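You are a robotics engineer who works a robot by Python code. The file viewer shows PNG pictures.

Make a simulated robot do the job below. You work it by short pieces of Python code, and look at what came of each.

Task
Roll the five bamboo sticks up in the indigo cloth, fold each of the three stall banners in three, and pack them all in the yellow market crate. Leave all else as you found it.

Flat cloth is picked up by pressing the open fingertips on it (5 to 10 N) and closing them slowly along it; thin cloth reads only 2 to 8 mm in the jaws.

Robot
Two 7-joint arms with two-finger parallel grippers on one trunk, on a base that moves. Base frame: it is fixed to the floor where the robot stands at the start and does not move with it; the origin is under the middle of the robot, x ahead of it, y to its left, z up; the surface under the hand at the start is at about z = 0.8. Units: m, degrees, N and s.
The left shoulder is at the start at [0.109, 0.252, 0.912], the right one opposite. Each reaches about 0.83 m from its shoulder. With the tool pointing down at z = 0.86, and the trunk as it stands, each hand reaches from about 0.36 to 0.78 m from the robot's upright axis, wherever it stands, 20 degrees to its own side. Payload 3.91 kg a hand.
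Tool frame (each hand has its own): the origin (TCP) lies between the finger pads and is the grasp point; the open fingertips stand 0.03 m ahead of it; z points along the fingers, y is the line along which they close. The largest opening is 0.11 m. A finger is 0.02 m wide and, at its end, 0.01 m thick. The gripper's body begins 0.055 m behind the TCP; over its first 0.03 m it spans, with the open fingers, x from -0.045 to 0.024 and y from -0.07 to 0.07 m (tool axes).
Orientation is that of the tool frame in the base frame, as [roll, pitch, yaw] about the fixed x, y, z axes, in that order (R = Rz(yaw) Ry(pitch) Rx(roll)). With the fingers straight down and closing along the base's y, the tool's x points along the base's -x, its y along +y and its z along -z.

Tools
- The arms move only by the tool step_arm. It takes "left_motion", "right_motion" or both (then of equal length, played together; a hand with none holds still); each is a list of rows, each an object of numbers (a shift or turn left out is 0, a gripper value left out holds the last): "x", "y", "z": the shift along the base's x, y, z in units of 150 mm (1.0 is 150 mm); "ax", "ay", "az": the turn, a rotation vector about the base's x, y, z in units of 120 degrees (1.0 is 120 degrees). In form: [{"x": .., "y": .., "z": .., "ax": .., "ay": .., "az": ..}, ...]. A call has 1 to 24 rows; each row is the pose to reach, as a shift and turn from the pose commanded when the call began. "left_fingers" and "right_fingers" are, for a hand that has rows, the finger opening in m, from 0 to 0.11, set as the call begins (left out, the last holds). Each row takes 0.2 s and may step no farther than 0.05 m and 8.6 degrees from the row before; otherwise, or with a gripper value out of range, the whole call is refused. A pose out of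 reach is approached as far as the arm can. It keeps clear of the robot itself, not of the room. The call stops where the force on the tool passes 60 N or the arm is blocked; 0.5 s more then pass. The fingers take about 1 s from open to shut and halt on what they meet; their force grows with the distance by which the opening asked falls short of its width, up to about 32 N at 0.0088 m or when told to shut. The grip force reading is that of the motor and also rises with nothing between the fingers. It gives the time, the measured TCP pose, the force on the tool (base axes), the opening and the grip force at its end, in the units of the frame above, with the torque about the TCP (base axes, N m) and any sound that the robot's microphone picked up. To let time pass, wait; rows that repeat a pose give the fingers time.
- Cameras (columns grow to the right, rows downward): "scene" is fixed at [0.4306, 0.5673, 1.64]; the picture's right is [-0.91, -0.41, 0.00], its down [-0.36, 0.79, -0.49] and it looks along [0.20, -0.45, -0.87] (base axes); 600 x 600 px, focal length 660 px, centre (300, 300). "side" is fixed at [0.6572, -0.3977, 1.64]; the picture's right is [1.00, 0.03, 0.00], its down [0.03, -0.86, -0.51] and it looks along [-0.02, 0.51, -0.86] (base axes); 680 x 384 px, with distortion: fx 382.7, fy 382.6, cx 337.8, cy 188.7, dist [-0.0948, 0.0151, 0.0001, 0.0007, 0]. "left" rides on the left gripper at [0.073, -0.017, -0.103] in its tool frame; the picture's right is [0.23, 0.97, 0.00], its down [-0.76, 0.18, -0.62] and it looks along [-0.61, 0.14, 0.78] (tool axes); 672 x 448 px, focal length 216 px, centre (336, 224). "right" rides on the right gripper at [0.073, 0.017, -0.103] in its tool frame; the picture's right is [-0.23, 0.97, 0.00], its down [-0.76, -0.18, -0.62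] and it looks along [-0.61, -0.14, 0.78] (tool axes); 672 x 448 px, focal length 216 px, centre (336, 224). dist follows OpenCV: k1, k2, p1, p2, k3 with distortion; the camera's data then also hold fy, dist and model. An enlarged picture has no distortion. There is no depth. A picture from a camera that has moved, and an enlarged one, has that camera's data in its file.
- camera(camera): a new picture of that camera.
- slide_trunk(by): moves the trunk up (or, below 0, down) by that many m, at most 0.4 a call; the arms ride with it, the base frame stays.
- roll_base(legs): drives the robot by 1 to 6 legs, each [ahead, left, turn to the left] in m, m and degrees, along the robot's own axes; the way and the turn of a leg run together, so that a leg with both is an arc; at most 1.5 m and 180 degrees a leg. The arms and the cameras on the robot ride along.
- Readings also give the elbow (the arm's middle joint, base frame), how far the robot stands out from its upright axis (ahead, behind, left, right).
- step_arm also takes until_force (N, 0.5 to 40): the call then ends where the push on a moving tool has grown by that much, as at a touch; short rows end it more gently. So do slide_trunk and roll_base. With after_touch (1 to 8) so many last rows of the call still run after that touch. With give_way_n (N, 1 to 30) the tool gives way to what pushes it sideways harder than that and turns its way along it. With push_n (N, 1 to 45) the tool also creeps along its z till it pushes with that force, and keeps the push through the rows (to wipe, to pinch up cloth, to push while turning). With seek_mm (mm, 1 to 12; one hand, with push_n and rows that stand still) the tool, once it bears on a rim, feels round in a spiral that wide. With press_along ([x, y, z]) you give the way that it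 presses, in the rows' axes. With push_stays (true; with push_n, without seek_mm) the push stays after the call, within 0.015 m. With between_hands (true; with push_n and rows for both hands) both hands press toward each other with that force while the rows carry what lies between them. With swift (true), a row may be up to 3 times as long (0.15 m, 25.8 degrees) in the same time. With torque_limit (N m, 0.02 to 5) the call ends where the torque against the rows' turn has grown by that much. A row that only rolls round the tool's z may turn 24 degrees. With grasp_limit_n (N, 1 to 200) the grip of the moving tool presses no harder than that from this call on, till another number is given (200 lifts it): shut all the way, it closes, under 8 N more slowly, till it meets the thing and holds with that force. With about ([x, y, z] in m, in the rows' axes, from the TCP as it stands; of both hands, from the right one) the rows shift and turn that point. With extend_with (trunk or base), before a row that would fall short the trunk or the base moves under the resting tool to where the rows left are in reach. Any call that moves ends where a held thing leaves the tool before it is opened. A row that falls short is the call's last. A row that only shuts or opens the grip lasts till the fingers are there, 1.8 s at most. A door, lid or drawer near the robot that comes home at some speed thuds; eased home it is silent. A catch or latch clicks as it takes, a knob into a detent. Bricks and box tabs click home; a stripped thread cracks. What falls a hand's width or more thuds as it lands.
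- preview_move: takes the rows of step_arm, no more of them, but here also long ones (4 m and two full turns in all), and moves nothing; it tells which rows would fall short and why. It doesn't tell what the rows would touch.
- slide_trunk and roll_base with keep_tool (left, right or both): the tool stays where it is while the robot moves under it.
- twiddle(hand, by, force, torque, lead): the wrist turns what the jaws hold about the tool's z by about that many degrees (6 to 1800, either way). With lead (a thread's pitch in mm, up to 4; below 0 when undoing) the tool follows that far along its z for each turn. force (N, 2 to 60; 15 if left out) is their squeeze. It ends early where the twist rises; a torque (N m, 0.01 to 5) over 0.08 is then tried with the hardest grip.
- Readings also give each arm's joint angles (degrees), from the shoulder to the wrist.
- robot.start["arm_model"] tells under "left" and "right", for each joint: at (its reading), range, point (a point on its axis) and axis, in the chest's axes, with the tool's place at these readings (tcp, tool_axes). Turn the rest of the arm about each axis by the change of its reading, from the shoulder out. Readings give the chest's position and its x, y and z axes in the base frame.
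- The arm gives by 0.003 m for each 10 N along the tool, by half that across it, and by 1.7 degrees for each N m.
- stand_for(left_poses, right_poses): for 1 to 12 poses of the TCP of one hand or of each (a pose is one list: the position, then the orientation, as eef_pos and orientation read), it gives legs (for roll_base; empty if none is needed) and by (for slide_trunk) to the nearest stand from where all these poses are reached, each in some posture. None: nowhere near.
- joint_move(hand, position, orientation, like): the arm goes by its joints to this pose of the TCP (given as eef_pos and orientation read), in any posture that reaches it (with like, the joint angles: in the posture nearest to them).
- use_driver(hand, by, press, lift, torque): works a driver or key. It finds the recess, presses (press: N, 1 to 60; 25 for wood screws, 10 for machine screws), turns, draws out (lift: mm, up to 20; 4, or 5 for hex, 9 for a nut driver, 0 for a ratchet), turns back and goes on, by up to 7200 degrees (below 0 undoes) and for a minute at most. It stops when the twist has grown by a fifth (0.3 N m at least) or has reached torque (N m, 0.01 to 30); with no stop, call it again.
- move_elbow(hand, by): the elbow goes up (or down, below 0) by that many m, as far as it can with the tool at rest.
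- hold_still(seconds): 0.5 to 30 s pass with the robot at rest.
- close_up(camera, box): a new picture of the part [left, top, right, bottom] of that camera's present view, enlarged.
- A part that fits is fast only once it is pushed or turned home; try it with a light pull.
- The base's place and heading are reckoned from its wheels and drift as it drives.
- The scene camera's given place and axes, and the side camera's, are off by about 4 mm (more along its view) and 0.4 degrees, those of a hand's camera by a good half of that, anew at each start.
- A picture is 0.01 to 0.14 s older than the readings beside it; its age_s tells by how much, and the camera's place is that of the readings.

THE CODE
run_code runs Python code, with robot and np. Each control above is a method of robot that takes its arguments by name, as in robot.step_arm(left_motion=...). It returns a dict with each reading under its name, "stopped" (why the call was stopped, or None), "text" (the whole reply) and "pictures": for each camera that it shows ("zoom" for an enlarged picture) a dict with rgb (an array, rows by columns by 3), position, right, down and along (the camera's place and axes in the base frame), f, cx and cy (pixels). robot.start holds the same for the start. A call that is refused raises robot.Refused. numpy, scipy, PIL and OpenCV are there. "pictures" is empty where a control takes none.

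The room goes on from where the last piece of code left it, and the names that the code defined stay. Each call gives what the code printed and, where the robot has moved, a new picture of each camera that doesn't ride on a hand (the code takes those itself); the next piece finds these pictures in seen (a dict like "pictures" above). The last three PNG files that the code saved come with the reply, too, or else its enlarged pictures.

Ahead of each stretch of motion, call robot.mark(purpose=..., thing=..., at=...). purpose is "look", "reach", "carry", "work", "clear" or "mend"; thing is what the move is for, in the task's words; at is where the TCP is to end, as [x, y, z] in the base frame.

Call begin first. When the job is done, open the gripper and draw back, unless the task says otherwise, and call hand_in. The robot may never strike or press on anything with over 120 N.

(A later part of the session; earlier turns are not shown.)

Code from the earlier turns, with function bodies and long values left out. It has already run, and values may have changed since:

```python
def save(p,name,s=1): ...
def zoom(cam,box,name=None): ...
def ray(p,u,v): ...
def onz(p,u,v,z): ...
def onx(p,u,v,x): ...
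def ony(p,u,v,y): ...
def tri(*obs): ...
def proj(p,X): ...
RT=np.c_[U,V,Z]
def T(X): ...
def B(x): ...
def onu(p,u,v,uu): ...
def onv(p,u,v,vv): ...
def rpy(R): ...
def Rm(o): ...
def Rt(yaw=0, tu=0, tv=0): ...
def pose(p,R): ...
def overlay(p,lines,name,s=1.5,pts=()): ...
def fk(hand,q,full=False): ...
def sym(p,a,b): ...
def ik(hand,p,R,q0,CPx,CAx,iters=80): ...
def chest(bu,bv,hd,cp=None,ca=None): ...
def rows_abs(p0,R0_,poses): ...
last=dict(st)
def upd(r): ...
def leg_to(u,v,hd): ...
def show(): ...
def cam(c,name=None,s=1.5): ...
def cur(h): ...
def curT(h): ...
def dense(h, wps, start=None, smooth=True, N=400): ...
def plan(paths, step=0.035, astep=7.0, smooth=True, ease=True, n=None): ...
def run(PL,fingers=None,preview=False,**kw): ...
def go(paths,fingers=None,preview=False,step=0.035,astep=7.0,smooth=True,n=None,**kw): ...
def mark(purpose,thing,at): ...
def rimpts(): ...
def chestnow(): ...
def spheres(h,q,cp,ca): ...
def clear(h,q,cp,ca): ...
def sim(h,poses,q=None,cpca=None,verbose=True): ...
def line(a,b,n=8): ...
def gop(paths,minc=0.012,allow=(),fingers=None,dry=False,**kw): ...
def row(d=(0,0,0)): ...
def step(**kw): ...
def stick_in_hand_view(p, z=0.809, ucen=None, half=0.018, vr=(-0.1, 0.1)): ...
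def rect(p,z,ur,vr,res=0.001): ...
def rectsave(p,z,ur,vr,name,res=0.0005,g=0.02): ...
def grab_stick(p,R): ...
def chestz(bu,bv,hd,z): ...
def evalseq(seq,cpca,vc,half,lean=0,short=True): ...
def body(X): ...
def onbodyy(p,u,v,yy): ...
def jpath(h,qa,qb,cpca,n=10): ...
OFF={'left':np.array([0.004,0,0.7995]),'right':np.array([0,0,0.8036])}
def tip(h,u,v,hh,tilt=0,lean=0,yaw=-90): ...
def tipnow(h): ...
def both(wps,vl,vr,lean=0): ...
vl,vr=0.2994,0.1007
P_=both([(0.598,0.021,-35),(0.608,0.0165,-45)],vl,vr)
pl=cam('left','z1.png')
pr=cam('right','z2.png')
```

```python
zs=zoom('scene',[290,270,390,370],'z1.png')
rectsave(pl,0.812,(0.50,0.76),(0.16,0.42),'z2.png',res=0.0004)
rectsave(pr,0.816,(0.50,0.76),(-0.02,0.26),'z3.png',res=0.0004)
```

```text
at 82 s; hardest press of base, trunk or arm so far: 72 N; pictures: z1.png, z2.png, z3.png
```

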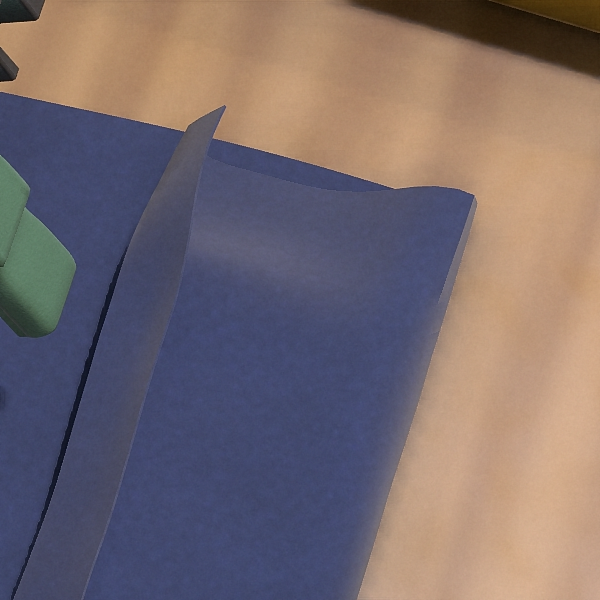

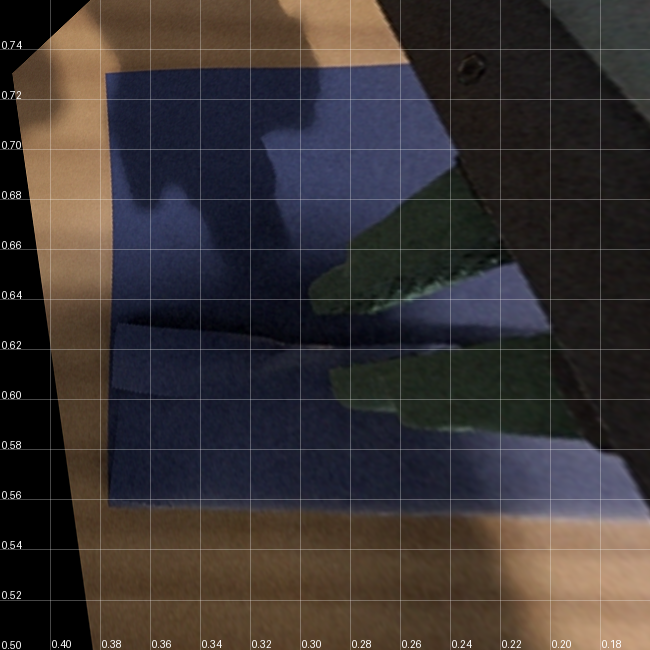

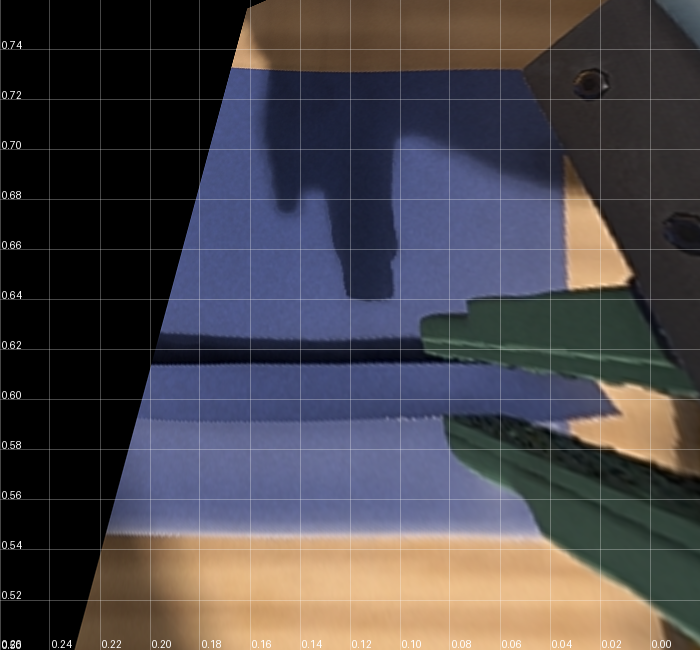

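```python
def both2(wps,dl=0.0,vl=0.29,vr=0.11):
    return {'left':[tip('left',w[0]+dl,vl,w[1],w[2]) for w in wps],'right':[tip('right',w[0],vr,w[1],w[2]) for w in wps]}
mark('reach','bundle of sticks in the indigo cloth',[0.556,0.29,0.85])
gop(both2([(0.585,0.05,-12),(0.556,0.034,-1),(0.5545,0.021,0)],dl=0.005),fingers={'left':0.095,'right':0.095},step=0.02)
show();print(tipnow('left'),tipnow('right'))
pl=cam('left','z1.png');pr=cam('right','z2.png')
```

```text
sim left err 0.0002 lim 16 j 6 q [108.  29. -98. 113.  78. -82.  -5.] elbow [0.506 0.59  1.088] {'crate': (0.309, 'wrist'), 'table': (0.134, 'cam'), 'wall': (0.217, 'wrist'), 'banner': (0.064, 'wrist'), 'rail': (0.258, 'wrist')}
 sim right err 0.0002 lim 20 j 6 q [ 113.   30. -103.  117. -100.   78.   -1.] elbow [ 0.521 -0.189  1.112] {'crate': (0.133, 'fore'), 'table': (0.138, 'cam'), 'wall': (0.221, 'wrist'), 'banner': (0.065, 'wrist'), 'rail': (0.256, 'wrist')}
preview 7 every row is in reach
left joints allow a turn about the tool's z of: [160.0, -180.0]
right joints allow a turn about the tool's z of: [180.0, -170.0]
hardest press of base, trunk or arm so far: 72 N
stops so far: 1
left tcp [0.5639 0.2901 0.8504] z [ 0.  0. -1.] y [ 1. -0.  0.] w 0.0954 gf 0.1 F [-0.  -0.2  0.2] 
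    elbow [0.506 0.59  1.089] q [108.1, 28.6, -97.8, 113.2, 78.1, -82.2, -5.4]
right tcp [0.5532 0.1107 0.8539] z [ 0.01 -0.01 -1.  ] y [1.   0.   0.01] w 0.0954 gf 0.1 F [-0.2 -0.3  0.1] 
    elbow [ 0.522 -0.187  1.112] q [112.9, 29.9, -103.1, 117.2, -100.2, 78.6, -0.1]
base [0.1462 0.1992] 1.4 chest [0.1944 0.1981 1.1473] t 84.0 stopped None
[0.5601 0.2902 0.0209] [0.5534 0.1106 0.0203]
at 84 s; hardest press of base, trunk or arm so far: 72 N; pictures: scene, side, z1.png, z2.png
```

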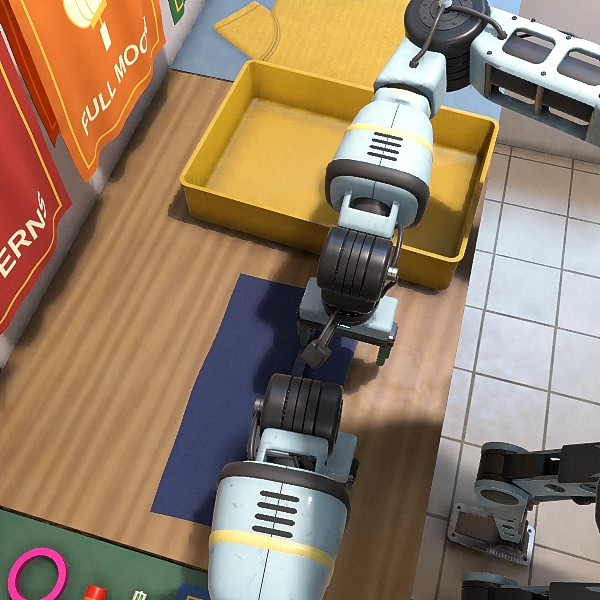

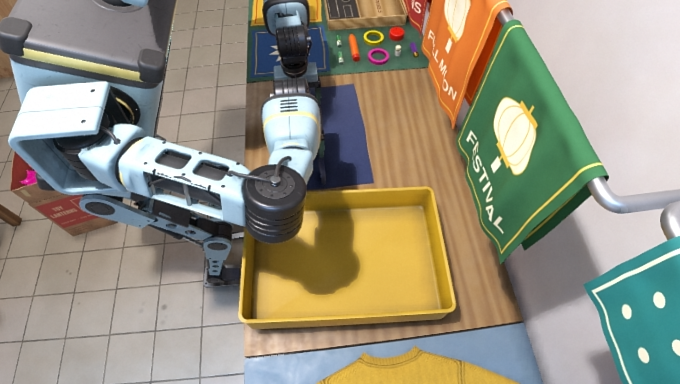

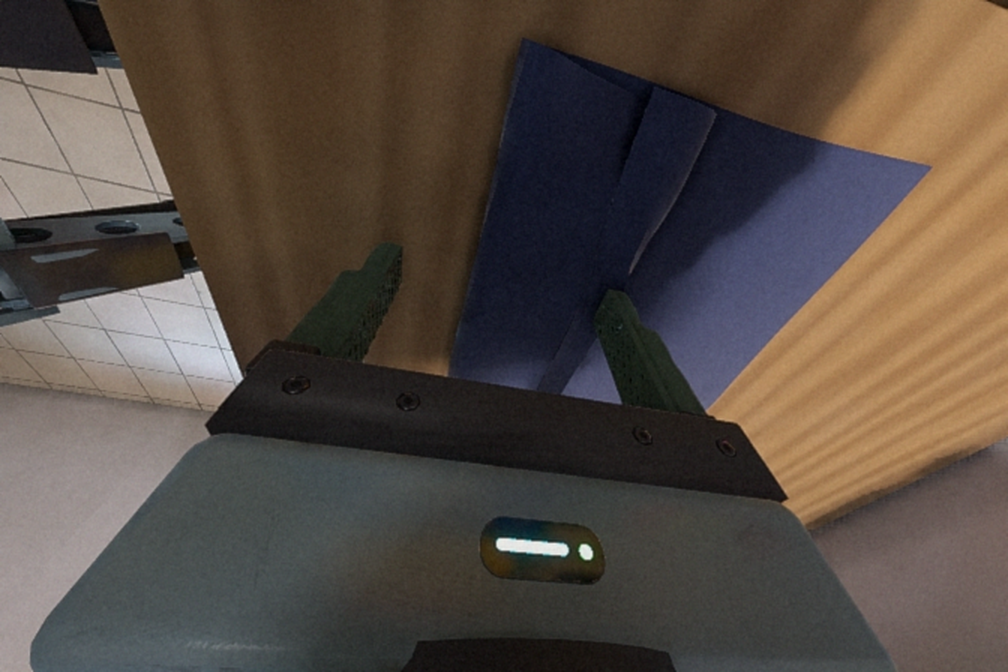

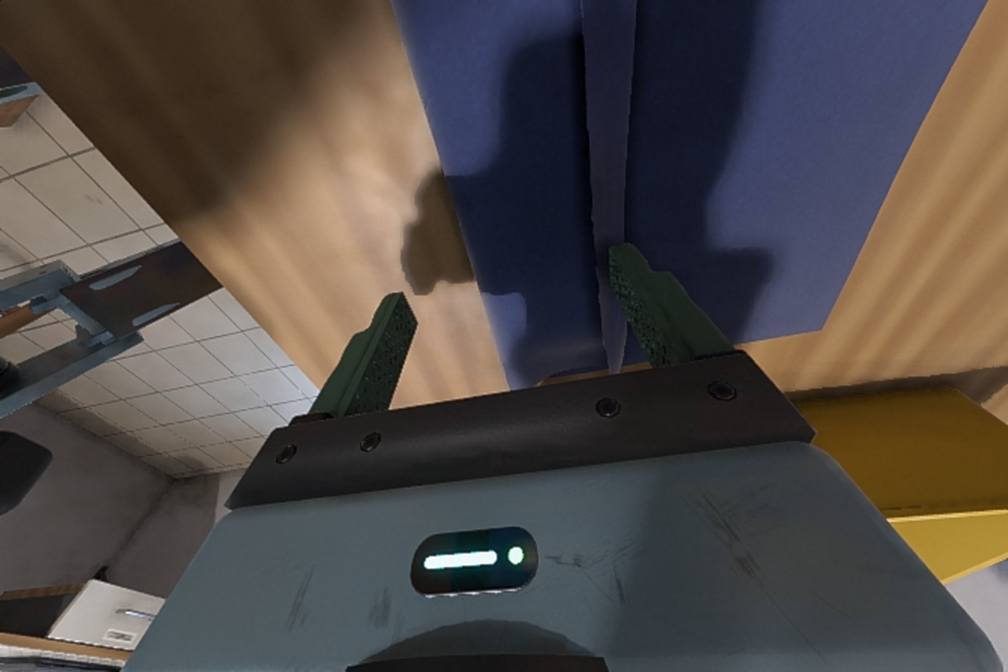

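```python
mark('work','tuck the hem of the indigo cloth',[0.58,0.29,0.835])
rw=[row([d,0,0]) for d in(0,0,0,0.002,0.005,0.008,0.011,0.014,0.017)]
r=step(left_motion=rw,right_motion=rw,push_n=3)
show();print(tipnow('left'),tipnow('right'))
pl=cam('left','z1.png');pr=cam('right','z2.png')
```

```text
left tcp [0.5804 0.2898 0.8406] z [ 0.  0. -1.] y [ 1.   -0.01  0.  ] w 0.0954 gf 0.0 F [-0.2 -0.1  0.4] 
    elbow [0.508 0.585 1.084] q [107.2, 27.7, -97.9, 109.1, 77.8, -81.4, -8.5]
right tcp [0.5705 0.1104 0.8443] z [ 0.   -0.01 -1.  ] y [1. 0. 0.] w 0.0954 gf 0.0 F [-0.2 -0.4 -0.1] 
    elbow [ 0.523 -0.185  1.106] q [111.9, 29.3, -103.2, 113.2, -100.4, 77.8, -3.4]
base [0.1461 0.1992] 1.4 chest [0.1943 0.1982 1.1473] t 86.2 stopped None
[0.5764 0.2898 0.0111] [0.5706 0.1102 0.0107]
at 86 s; hardest press of base, trunk or arm so far: 72 N; pictures: scene, side, z1.png, z2.png
```

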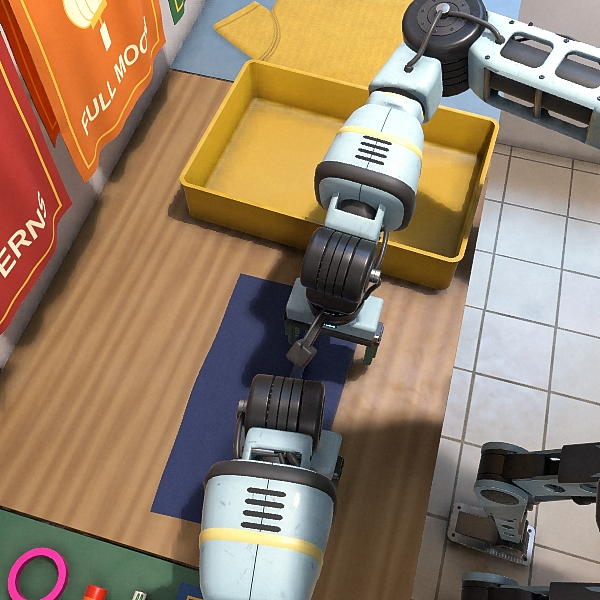

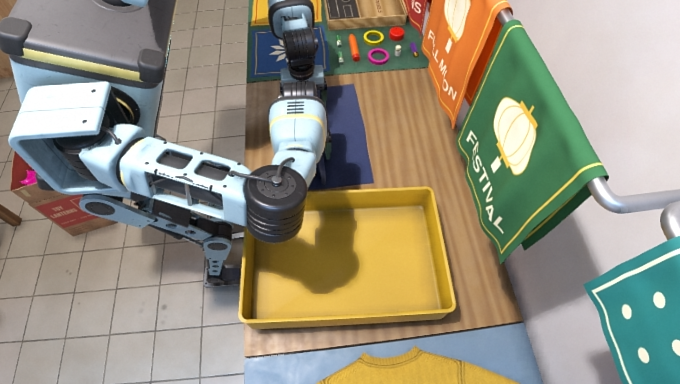

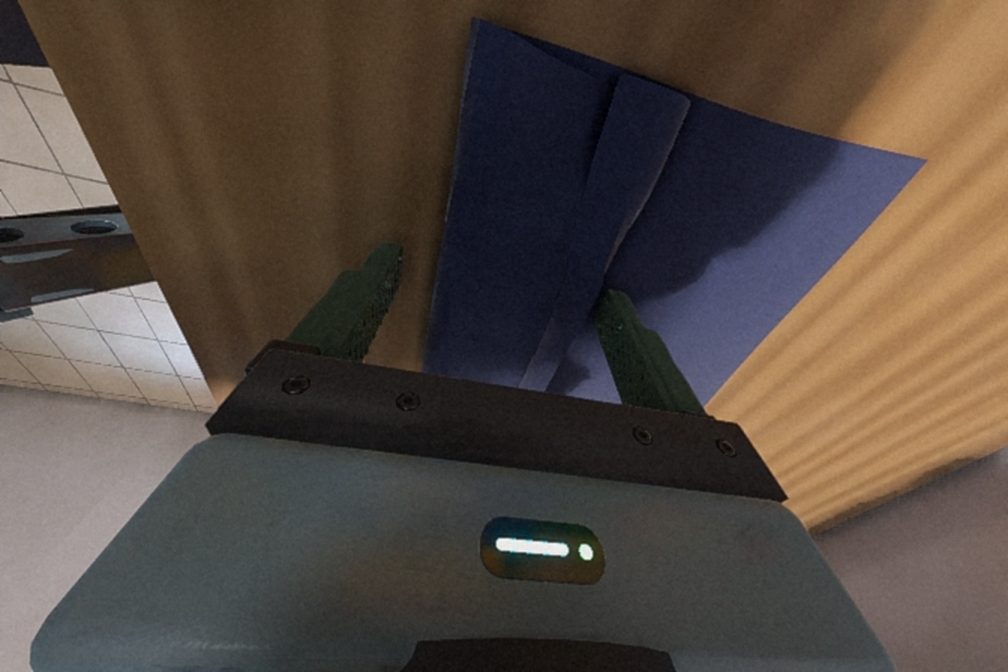

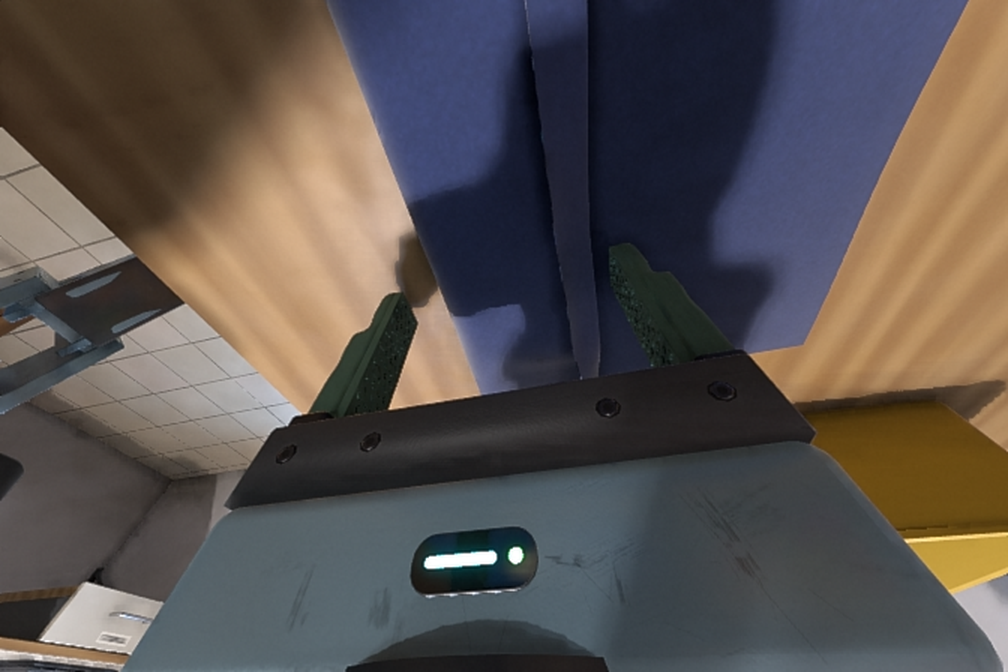

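```python
mark('work','grip the bundle in the indigo cloth',[0.58,0.29,0.833])
gop(both2([(0.578,0.0025,0)],dl=0.005),n=2)
r=step(left_motion=[row()]*2,right_motion=[row()]*2,left_fingers=0.0,right_fingers=0.0,grasp_limit_n=7)
show();print(tipnow('left'),tipnow('right'))
pl=cam('left','z1.png');pr=cam('right','z2.png')
```

```text
sim left err 0.0001 lim 34 j 6 q [106.  27. -98. 107.  77. -81. -10.] elbow [0.508 0.583 1.079] {'crate': (0.302, 'wrist'), 'table': (0.115, 'cam'), 'wall': (0.358, 'wrist'), 'banner': (0.2, 'wrist'), 'rail': (0.348, 'fore')}
 sim right err 0.0001 lim 32 j 4 q [ 111.   29. -103.  111. -101.   77.   -5.] elbow [ 0.523 -0.184  1.102] {'crate': (0.119, 'fore'), 'table': (0.119, 'cam'), 'wall': (0.367, 'wrist'), 'banner': (0.208, 'wrist'), 'rail': (0.33, 'elbow')}
preview 2 every row is in reach
left joints allow a turn about the tool's z of: [160.0, -200.0]
right joints allow a turn about the tool's z of: [180.0, -160.0]
hardest press of base, trunk or arm so far: 72 N
stops so far: 1
left tcp [0.5863 0.2906 0.8321] z [-0.  0. -1.] y [ 1.  0. -0.] w 0.0624 gf 4.9 F [-0.6 -0.2  1. ] 
    elbow [0.507 0.583 1.079] q [106.4, 27.4, -98.2, 107.3, 77.3, -80.7, -9.6]
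right tcp [0.5786 0.1101 0.8366] z [ 0.  0. -1.] y [ 1. -0.  0.] w 0.0618 gf 7.0 F [ 1.7 -0.3  0. ] 
    elbow [ 0.522 -0.184  1.101] q [111.0, 29.3, -103.3, 111.2, -100.8, 76.7, -5.0]
base [0.1461 0.1992] 1.4 chest [0.1941 0.1982 1.1473] t 90.0 stopped None
[0.5823 0.2907 0.0026] [0.5787 0.1102 0.003 ]
at 91 s; hardest press of base, trunk or arm so far: 72 N; pictures: scene, side, z1.png, z2.png
```

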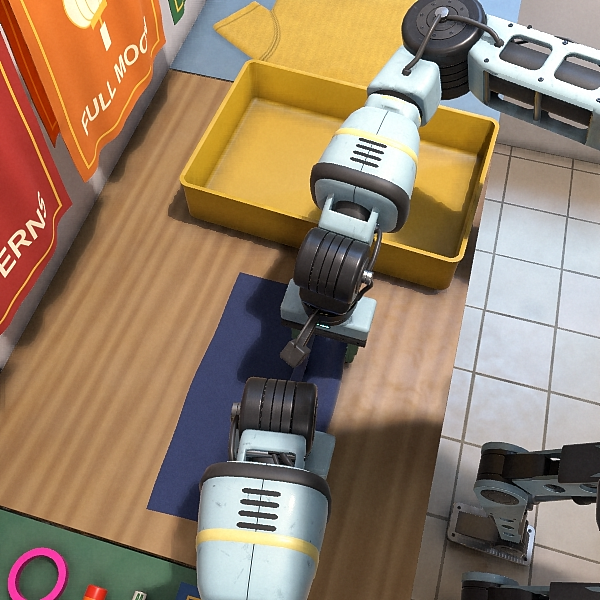

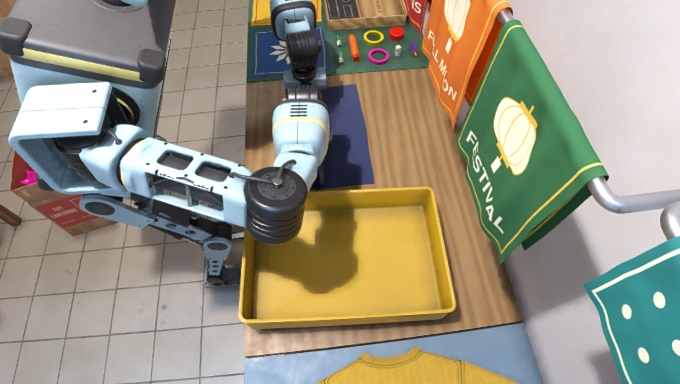

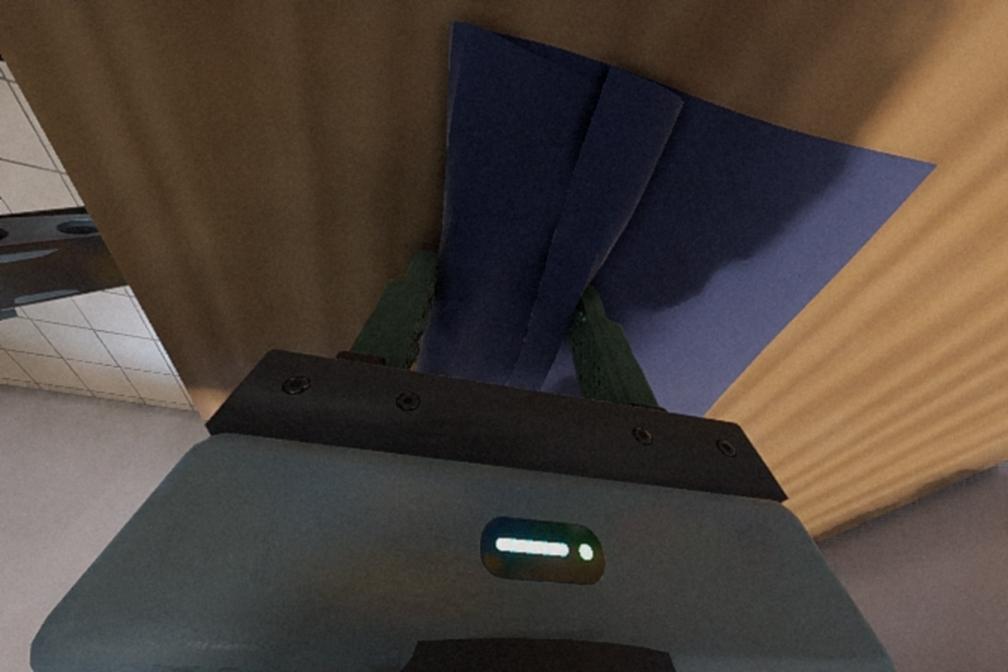

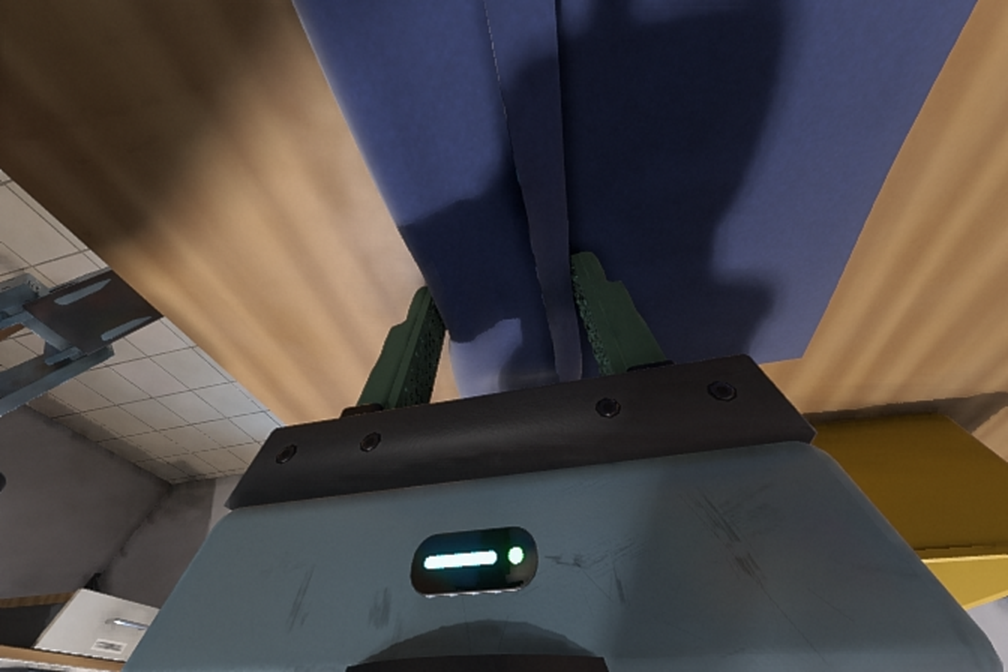

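```python
mark('work','gather the bamboo sticks into a pile',[0.58,0.29,0.831])
rw=[row([0,0,-0.001]),row([0,0,-0.0022]),row([0,0,-0.0022]),row([0,0,-0.0022])]
r=step(left_motion=rw,right_motion=rw,left_fingers=0.0,right_fingers=0.0,grasp_limit_n=9)
show();print(tipnow('left'),tipnow('right'))
pl=cam('left','z1.png');pr=cam('right','z2.png')
```

```text
left tcp [0.5876 0.2906 0.8316] z [ 0.  0. -1.] y [ 1. -0.  0.] w 0.0621 gf 8.0 F [2.2 0.1 4. ] 
    elbow [0.507 0.582 1.079] q [106.3, 27.3, -98.2, 106.9, 77.3, -80.7, -9.9]
right tcp [0.5794 0.1101 0.8358] z [ 0.  0. -1.] y [ 1. -0.  0.] w 0.0618 gf 6.6 F [ 2.2 -0.6  3.9] 
    elbow [ 0.522 -0.184  1.101] q [110.9, 29.2, -103.3, 110.8, -100.8, 76.8, -5.1]
base [0.1462 0.1992] 1.4 chest [0.1937 0.1978 1.1474] t 91.9 stopped None
[0.5836 0.2907 0.0021] [0.5795 0.1101 0.0022]
at 93 s; hardest press of base, trunk or arm so far: 72 N; pictures: scene, side, z1.png, z2.png
```

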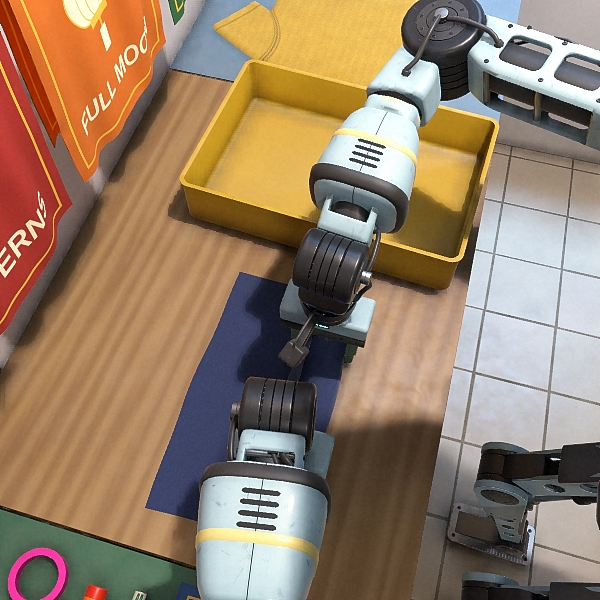

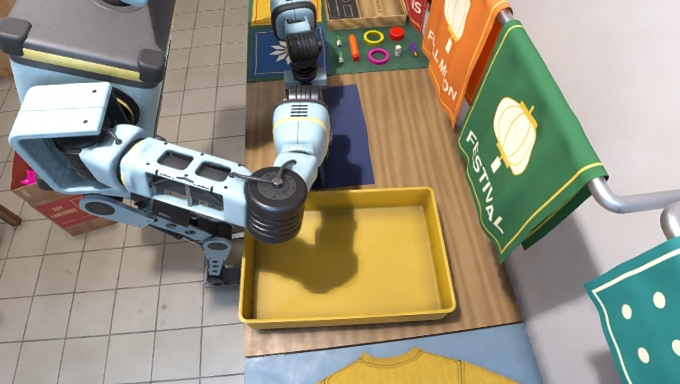

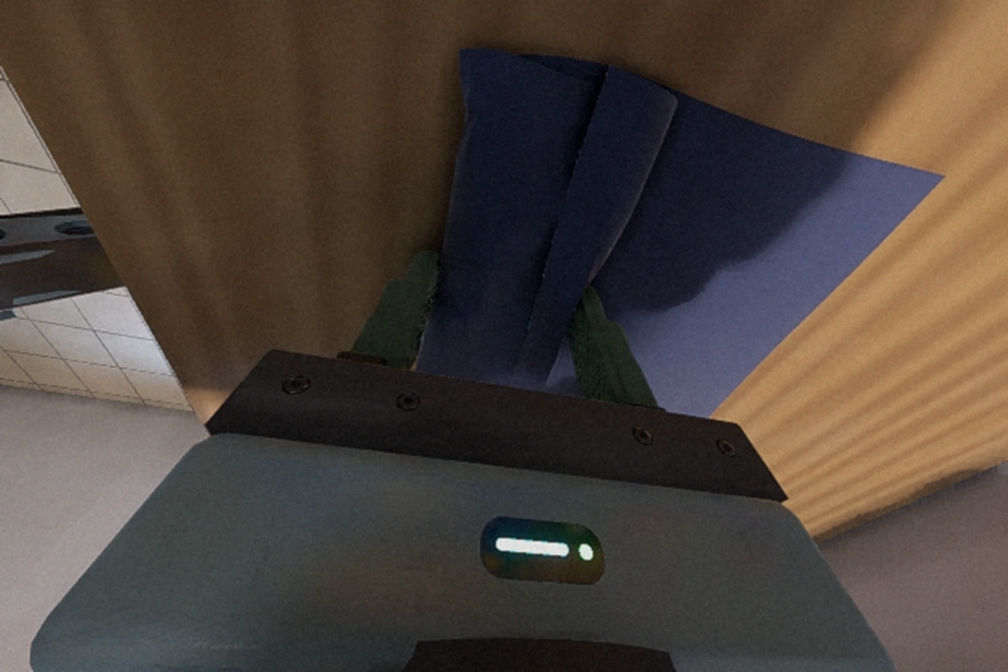

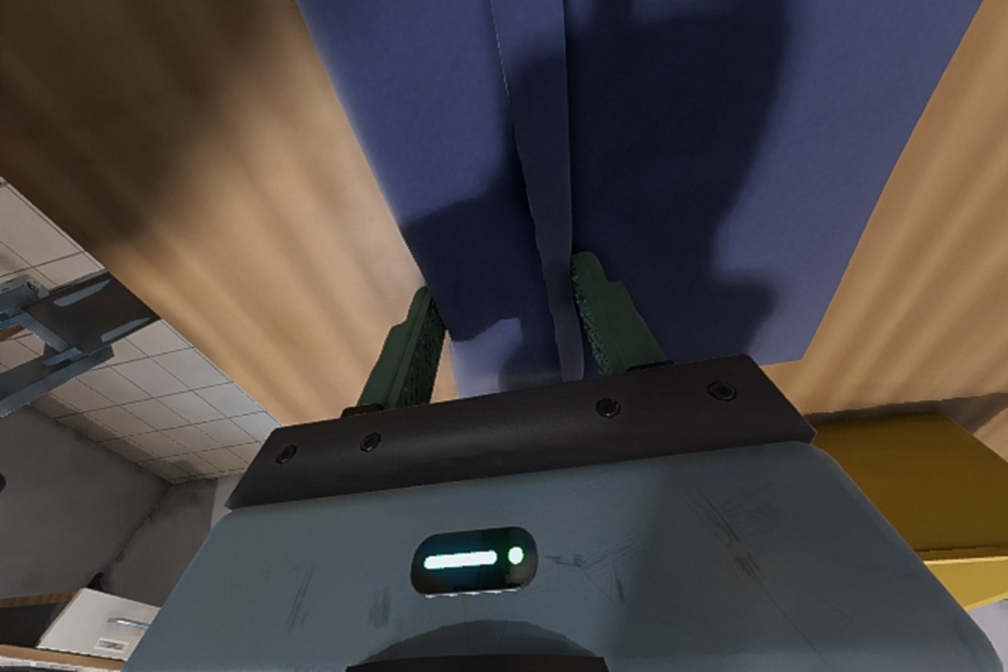

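```python
mark('work','gather the bamboo sticks into a pile',[0.585,0.29,0.843])
rw=[row([0,0,d]) for d in(0.001,0.003,0.005,0.007,0.009,0.011,0.0125,0.0125)]
r=step(left_motion=rw,right_motion=rw,left_fingers=0.0,right_fingers=0.0,grasp_limit_n=2.5)
show();print(tipnow('left'),tipnow('right'))
pl=cam('left','z1.png');pr=cam('right','z2.png')
zs=zoom('side',[280,130,380,200],'z3.png')
```

```text
left tcp [0.5871 0.2904 0.8426] z [-0.  0. -1.] y [ 1.  0. -0.] w 0.0636 gf 4.4 F [-0.8 -0.7 -0.3] 
    elbow [0.508 0.583 1.084] q [107.2, 27.5, -97.3, 107.7, 78.4, -81.7, -9.4]
right tcp [0.5784 0.1099 0.8469] z [ 0.  0. -1.] y [ 1.   -0.01  0.  ] w 0.0618 gf 4.7 F [ 0.7  0.2 -0.7] 
    elbow [ 0.522 -0.186  1.106] q [111.8, 29.5, -102.5, 111.9, -99.8, 77.7, -4.6]
base [0.1461 0.1992] 1.4 chest [0.1941 0.1978 1.1473] t 94.7 stopped None
[0.5831 0.2905 0.0131] [0.5785 0.11   0.0133]
at 95 s; hardest press of base, trunk or arm so far: 72 N; pictures: scene, side, z1.png, z2.png, z3.png
```

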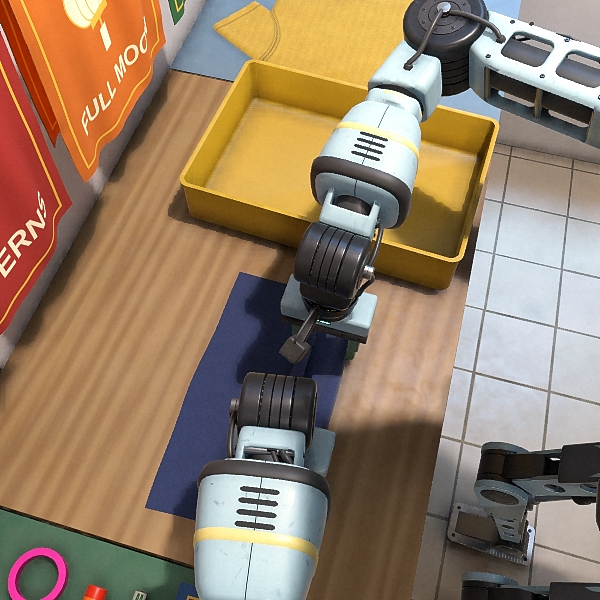

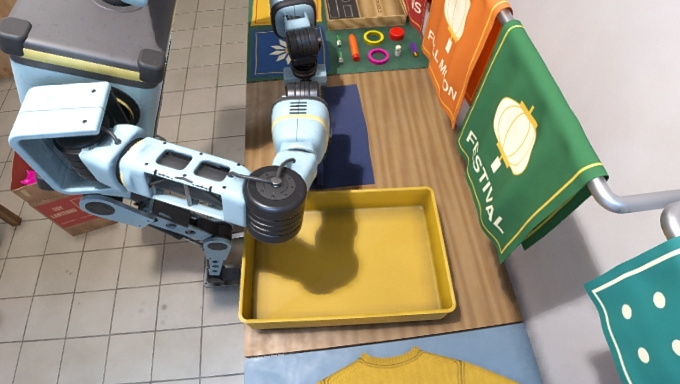

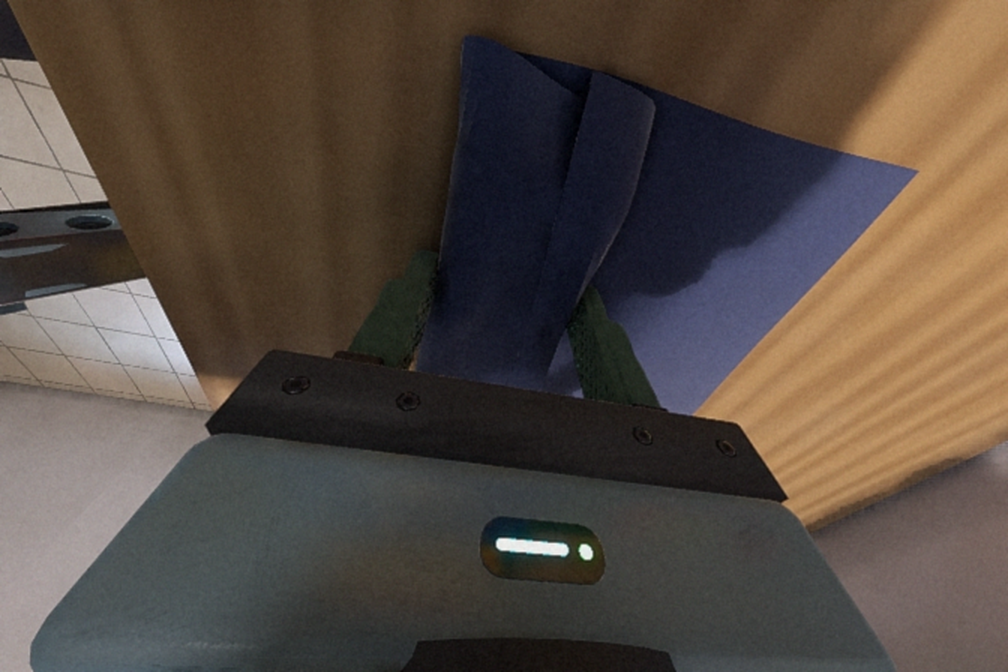

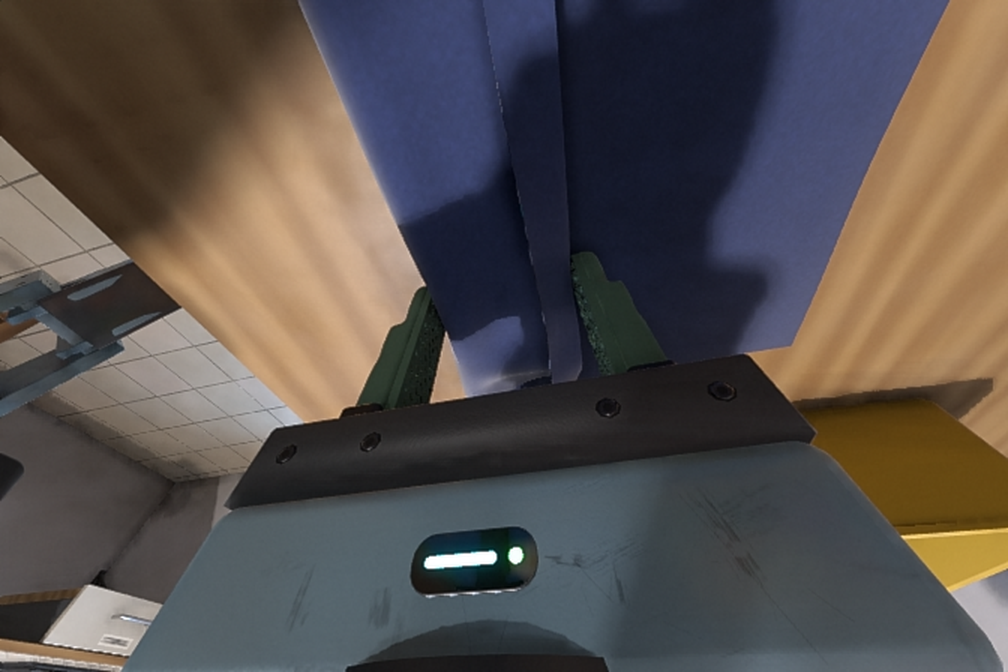

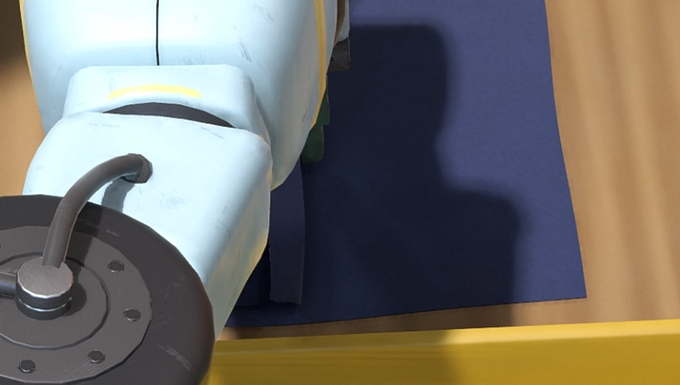

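```python
mark('work','set the bundle down',[0.585,0.29,0.833])
gop(both2([(0.5785,0.0035,0)],dl=0.0046),n=2)
step(left_motion=[row()],right_motion=[row()],left_fingers=0.072,right_fingers=0.072)
mark('reach','far edge of the indigo cloth',[0.715,0.30,0.835])
gop(both2([(0.579,0.035,0)],dl=0.0046),n=2)
gop(both2([(0.64,0.042,0),(0.70,0.03,0),(0.712,0.014,0)],dl=0.0,vl=0.30,vr=0.10),fingers={'left':0.034,'right':0.034},step=0.03)
show();print(tipnow('left'),tipnow('right'))
pl=cam('left');pr=cam('right')
rectsave(pl,0.800,(0.50,0.78),(0.16,0.42),'z1.png',res=0.0004)
rectsave(pr,0.804,(0.50,0.78),(-0.02,0.26),'z2.png',res=0.0004)
zs=zoom('scene',[200,280,400,580],'z3.png')
```

```text
sim left err 0.0 lim 34 j 6 q [106.  27. -98. 107.  77. -81. -10.] elbow [0.508 0.583 1.079] {'crate': (0.303, 'wrist'), 'table': (0.116, 'cam'), 'wall': (0.358, 'wrist'), 'banner': (0.198, 'wrist'), 'rail': (0.345, 'fore')}
 sim right err 0.0 lim 32 j 4 q [ 111.   29. -103.  111. -101.   77.   -5.] elbow [ 0.522 -0.184  1.101] {'crate': (0.119, 'fore'), 'table': (0.12, 'cam'), 'wall': (0.367, 'wrist'), 'banner': (0.206, 'wrist'), 'rail': (0.33, 'elbow')}
preview 2 every row is in reach
left joints allow a turn about the tool's z of: [160.0, -200.0]
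right joints allow a turn about the tool's z of: [180.0, -160.0]
hardest press of base, trunk or arm so far: 72 N
stops so far: 1
 sim left err 0.0 lim 32 j 6 q [109.  28. -96. 109.  81. -83.  -9.] elbow [0.509 0.586 1.094] {'crate': (0.309, 'wrist'), 'table': (0.132, 'cam'), 'wall': (0.357, 'wrist'), 'banner': (0.191, 'wrist'), 'rail': (0.326, 'wrist')}
 sim right err 0.0 lim 31 j 4 q [ 114.   30. -101.  113.  -97.   80.   -5.] elbow [ 0.522 -0.188  1.118] {'crate': (0.132, 'fore'), 'table': (0.136, 'cam'), 'wall': (0.366, 'wrist'), 'banner': (0.198, 'wrist'), 'rail': (0.322, 'elbow')}
preview 2 every row is in reach
left joints allow a turn about the tool's z of: [160.0, -180.0]
right joints allow a turn about the tool's z of: [180.0, -160.0]
hardest press of base, trunk or arm so far: 72 N
stops so far: 1
 sim left err 0.0 lim 31 j 6 q [108.  19. -94.  76.  83. -81. -33.] elbow [0.525 0.537 1.085] {'crate': (0.321, 'wrist'), 'table': (0.127, 'cam'), 'wall': (0.229, 'wrist'), 'banner': (0.079, 'wrist'), 'rail': (0.264, 'wrist')}
 sim right err 0.0 lim 34 j 4 q [111.  22. -99.  80. -93.  78. -30.] elbow [ 0.537 -0.145  1.104] {'crate': (0.13, 'fore'), 'table': (0.131, 'cam'), 'wall': (0.233, 'wrist'), 'banner': (0.081, 'wrist'), 'rail': (0.263, 'wrist')}
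preview 6 every row is in reach
left joints allow a turn about the tool's z of: [130.0, -210.0]
right joints allow a turn about the tool's z of: [200.0, -140.0]
hardest press of base, trunk or arm so far: 72 N
stops so far: 1
left tcp [0.7165 0.3001 0.844 ] z [ 0.  0. -1.] y [1. 0. 0.] w 0.0468 gf 0.0 F [-0.  -0.2  0.5] 
    elbow [0.526 0.536 1.089] q [108.3, 19.0, -95.4, 76.2, 84.0, -80.2, -33.0]
right tcp [0.7121 0.099  0.847 ] z [-0.  0. -1.] y [ 1.   -0.01 -0.  ] w 0.0408 gf 0.0 F [-0.  -0.3  0.1] 
    elbow [ 0.537 -0.146  1.103] q [111.1, 22.3, -99.3, 80.3, -93.0, 77.8, -29.8]
base [0.1461 0.1991] 1.4 chest [0.194  0.1978 1.1474] t 99.1 stopped None
[0.7126 0.3001 0.0145] [0.7121 0.0992 0.0134]
at 100 s; hardest press of base, trunk or arm so far: 72 N; pictures: scene, side, z1.png, z2.png, z3.png
```

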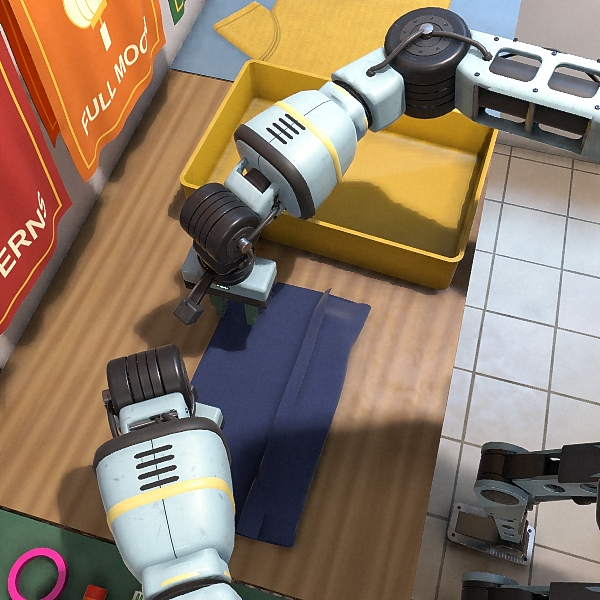

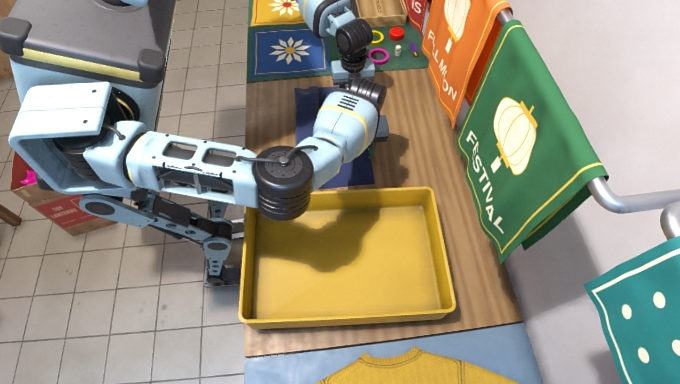

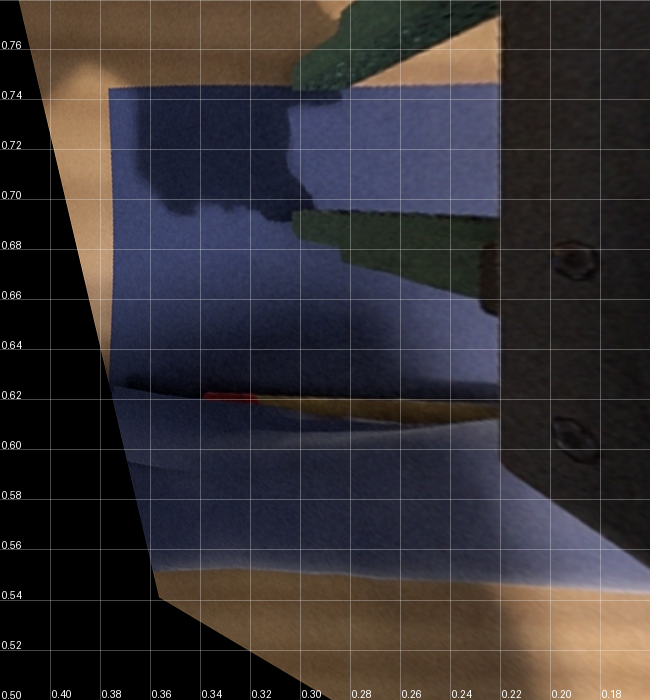

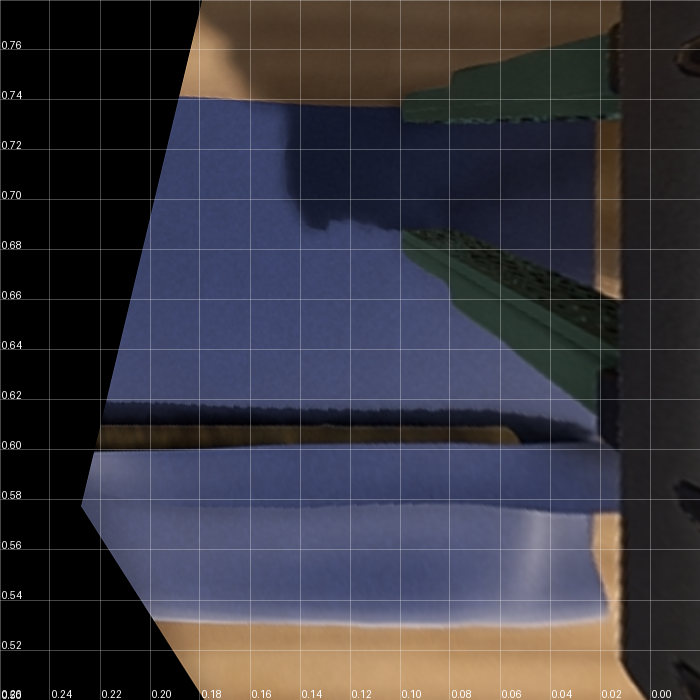

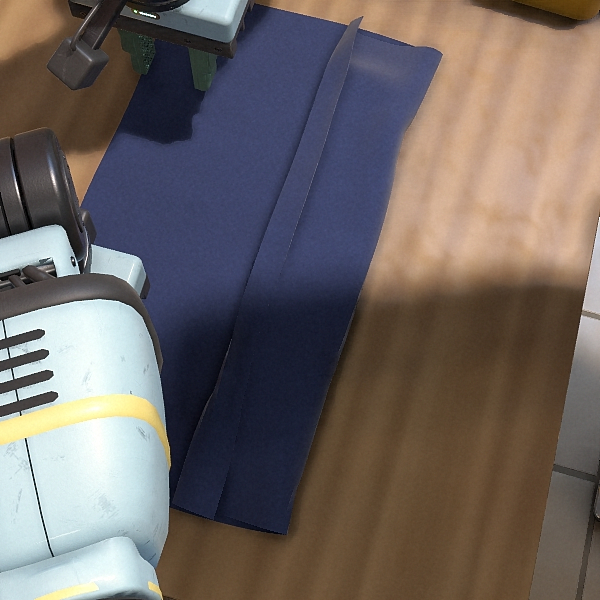

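```python
mark('work','pinch the far edge of the indigo cloth',[0.71,0.30,0.83])
gop(both2([(0.714,0.002,0)],dl=0.003,vl=0.30,vr=0.10),n=3,fingers={'left':0.034,'right':0.034},grasp_limit_n=15)
r=step(left_motion=[row()]*4,right_motion=[row()]*4,push_n=6)
show();print(tipnow('left'),tipnow('right'))
if last['left_force'][2]>4 and last['right_force'][2]>4:
    rw=[row([-d,0,0]) for d in(0.003,0.006,0.009,0.012,0.013,0.013)]
    r=step(left_motion=rw,right_motion=rw,push_n=6,left_fingers=0.0,right_fingers=0.0,grasp_limit_n=15)
    show()
pl=cam('left','z1.png');pr=cam('right','z2.png')
```

```text
sim left err 0.0001 lim 35 j 6 q [107.  18. -96.  74.  84. -79. -34.] elbow [0.526 0.531 1.082] {'crate': (0.317, 'wrist'), 'table': (0.114, 'cam'), 'wall': (0.224, 'wrist'), 'banner': (0.08, 'wrist'), 'rail': (0.274, 'wrist')}
 sim right err 0.0 lim 37 j 6 q [ 110.   22. -100.   79.  -94.   77.  -30.] elbow [ 0.537 -0.142  1.097] {'crate': (0.12, 'fore'), 'table': (0.119, 'cam'), 'wall': (0.231, 'wrist'), 'banner': (0.082, 'wrist'), 'rail': (0.273, 'wrist')}
preview 3 every row is in reach
left joints allow a turn about the tool's z of: [130.0, -210.0]
right joints allow a turn about the tool's z of: [200.0, -140.0]
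hardest press of base, trunk or arm so far: 72 N
stops so far: 1
left tcp [0.7213 0.2998 0.8311] z [ 0.  0. -1.] y [ 1.   -0.01  0.  ] w 0.0336 gf 0.0 F [-1.   0.8  7.9] 
    elbow [0.526 0.53  1.081] q [106.9, 17.8, -95.5, 73.3, 83.2, -79.3, -34.8]
right tcp [0.7138 0.1003 0.8329] z [ 0.    0.01 -1.  ] y [1. 0. 0.] w 0.0321 gf 0.7 F [-0.5 -1.2  8.3] 
    elbow [ 0.536 -0.142  1.095] q [109.7, 21.6, -99.7, 78.8, -94.1, 76.4, -30.8]
base [0.1462 0.1992] 1.4 chest [0.1929 0.1978 1.1476] t 101.6 stopped None
[0.7174 0.2998 0.0016] [ 0.7139  0.1005 -0.0007]
left tcp [0.7083 0.2997 0.831 ] z [-0. -0. -1.] y [ 1.   -0.01  0.  ] w 0.0018 gf 13.7 F [-1.4 -0.9  7.6] 
    elbow [0.523 0.539 1.08 ] q [106.7, 19.4, -95.4, 77.2, 82.8, -79.5, -32.6]
right tcp [0.701 0.101 0.833] z [ 0.01  0.   -1.  ] y [ 1.   -0.    0.01] w 0.0072 gf 17.2 F [ 1.2 -0.1  5.6] 
    elbow [ 0.534 -0.149  1.096] q [109.8, 22.9, -100.0, 82.6, -94.8, 76.4, -27.9]
base [0.1461 0.1992] 1.4 chest [0.193  0.1978 1.1475] t 103.3 stopped None
at 103 s; hardest press of base, trunk or arm so far: 72 N; pictures: scene, side, z1.png, z2.png
```

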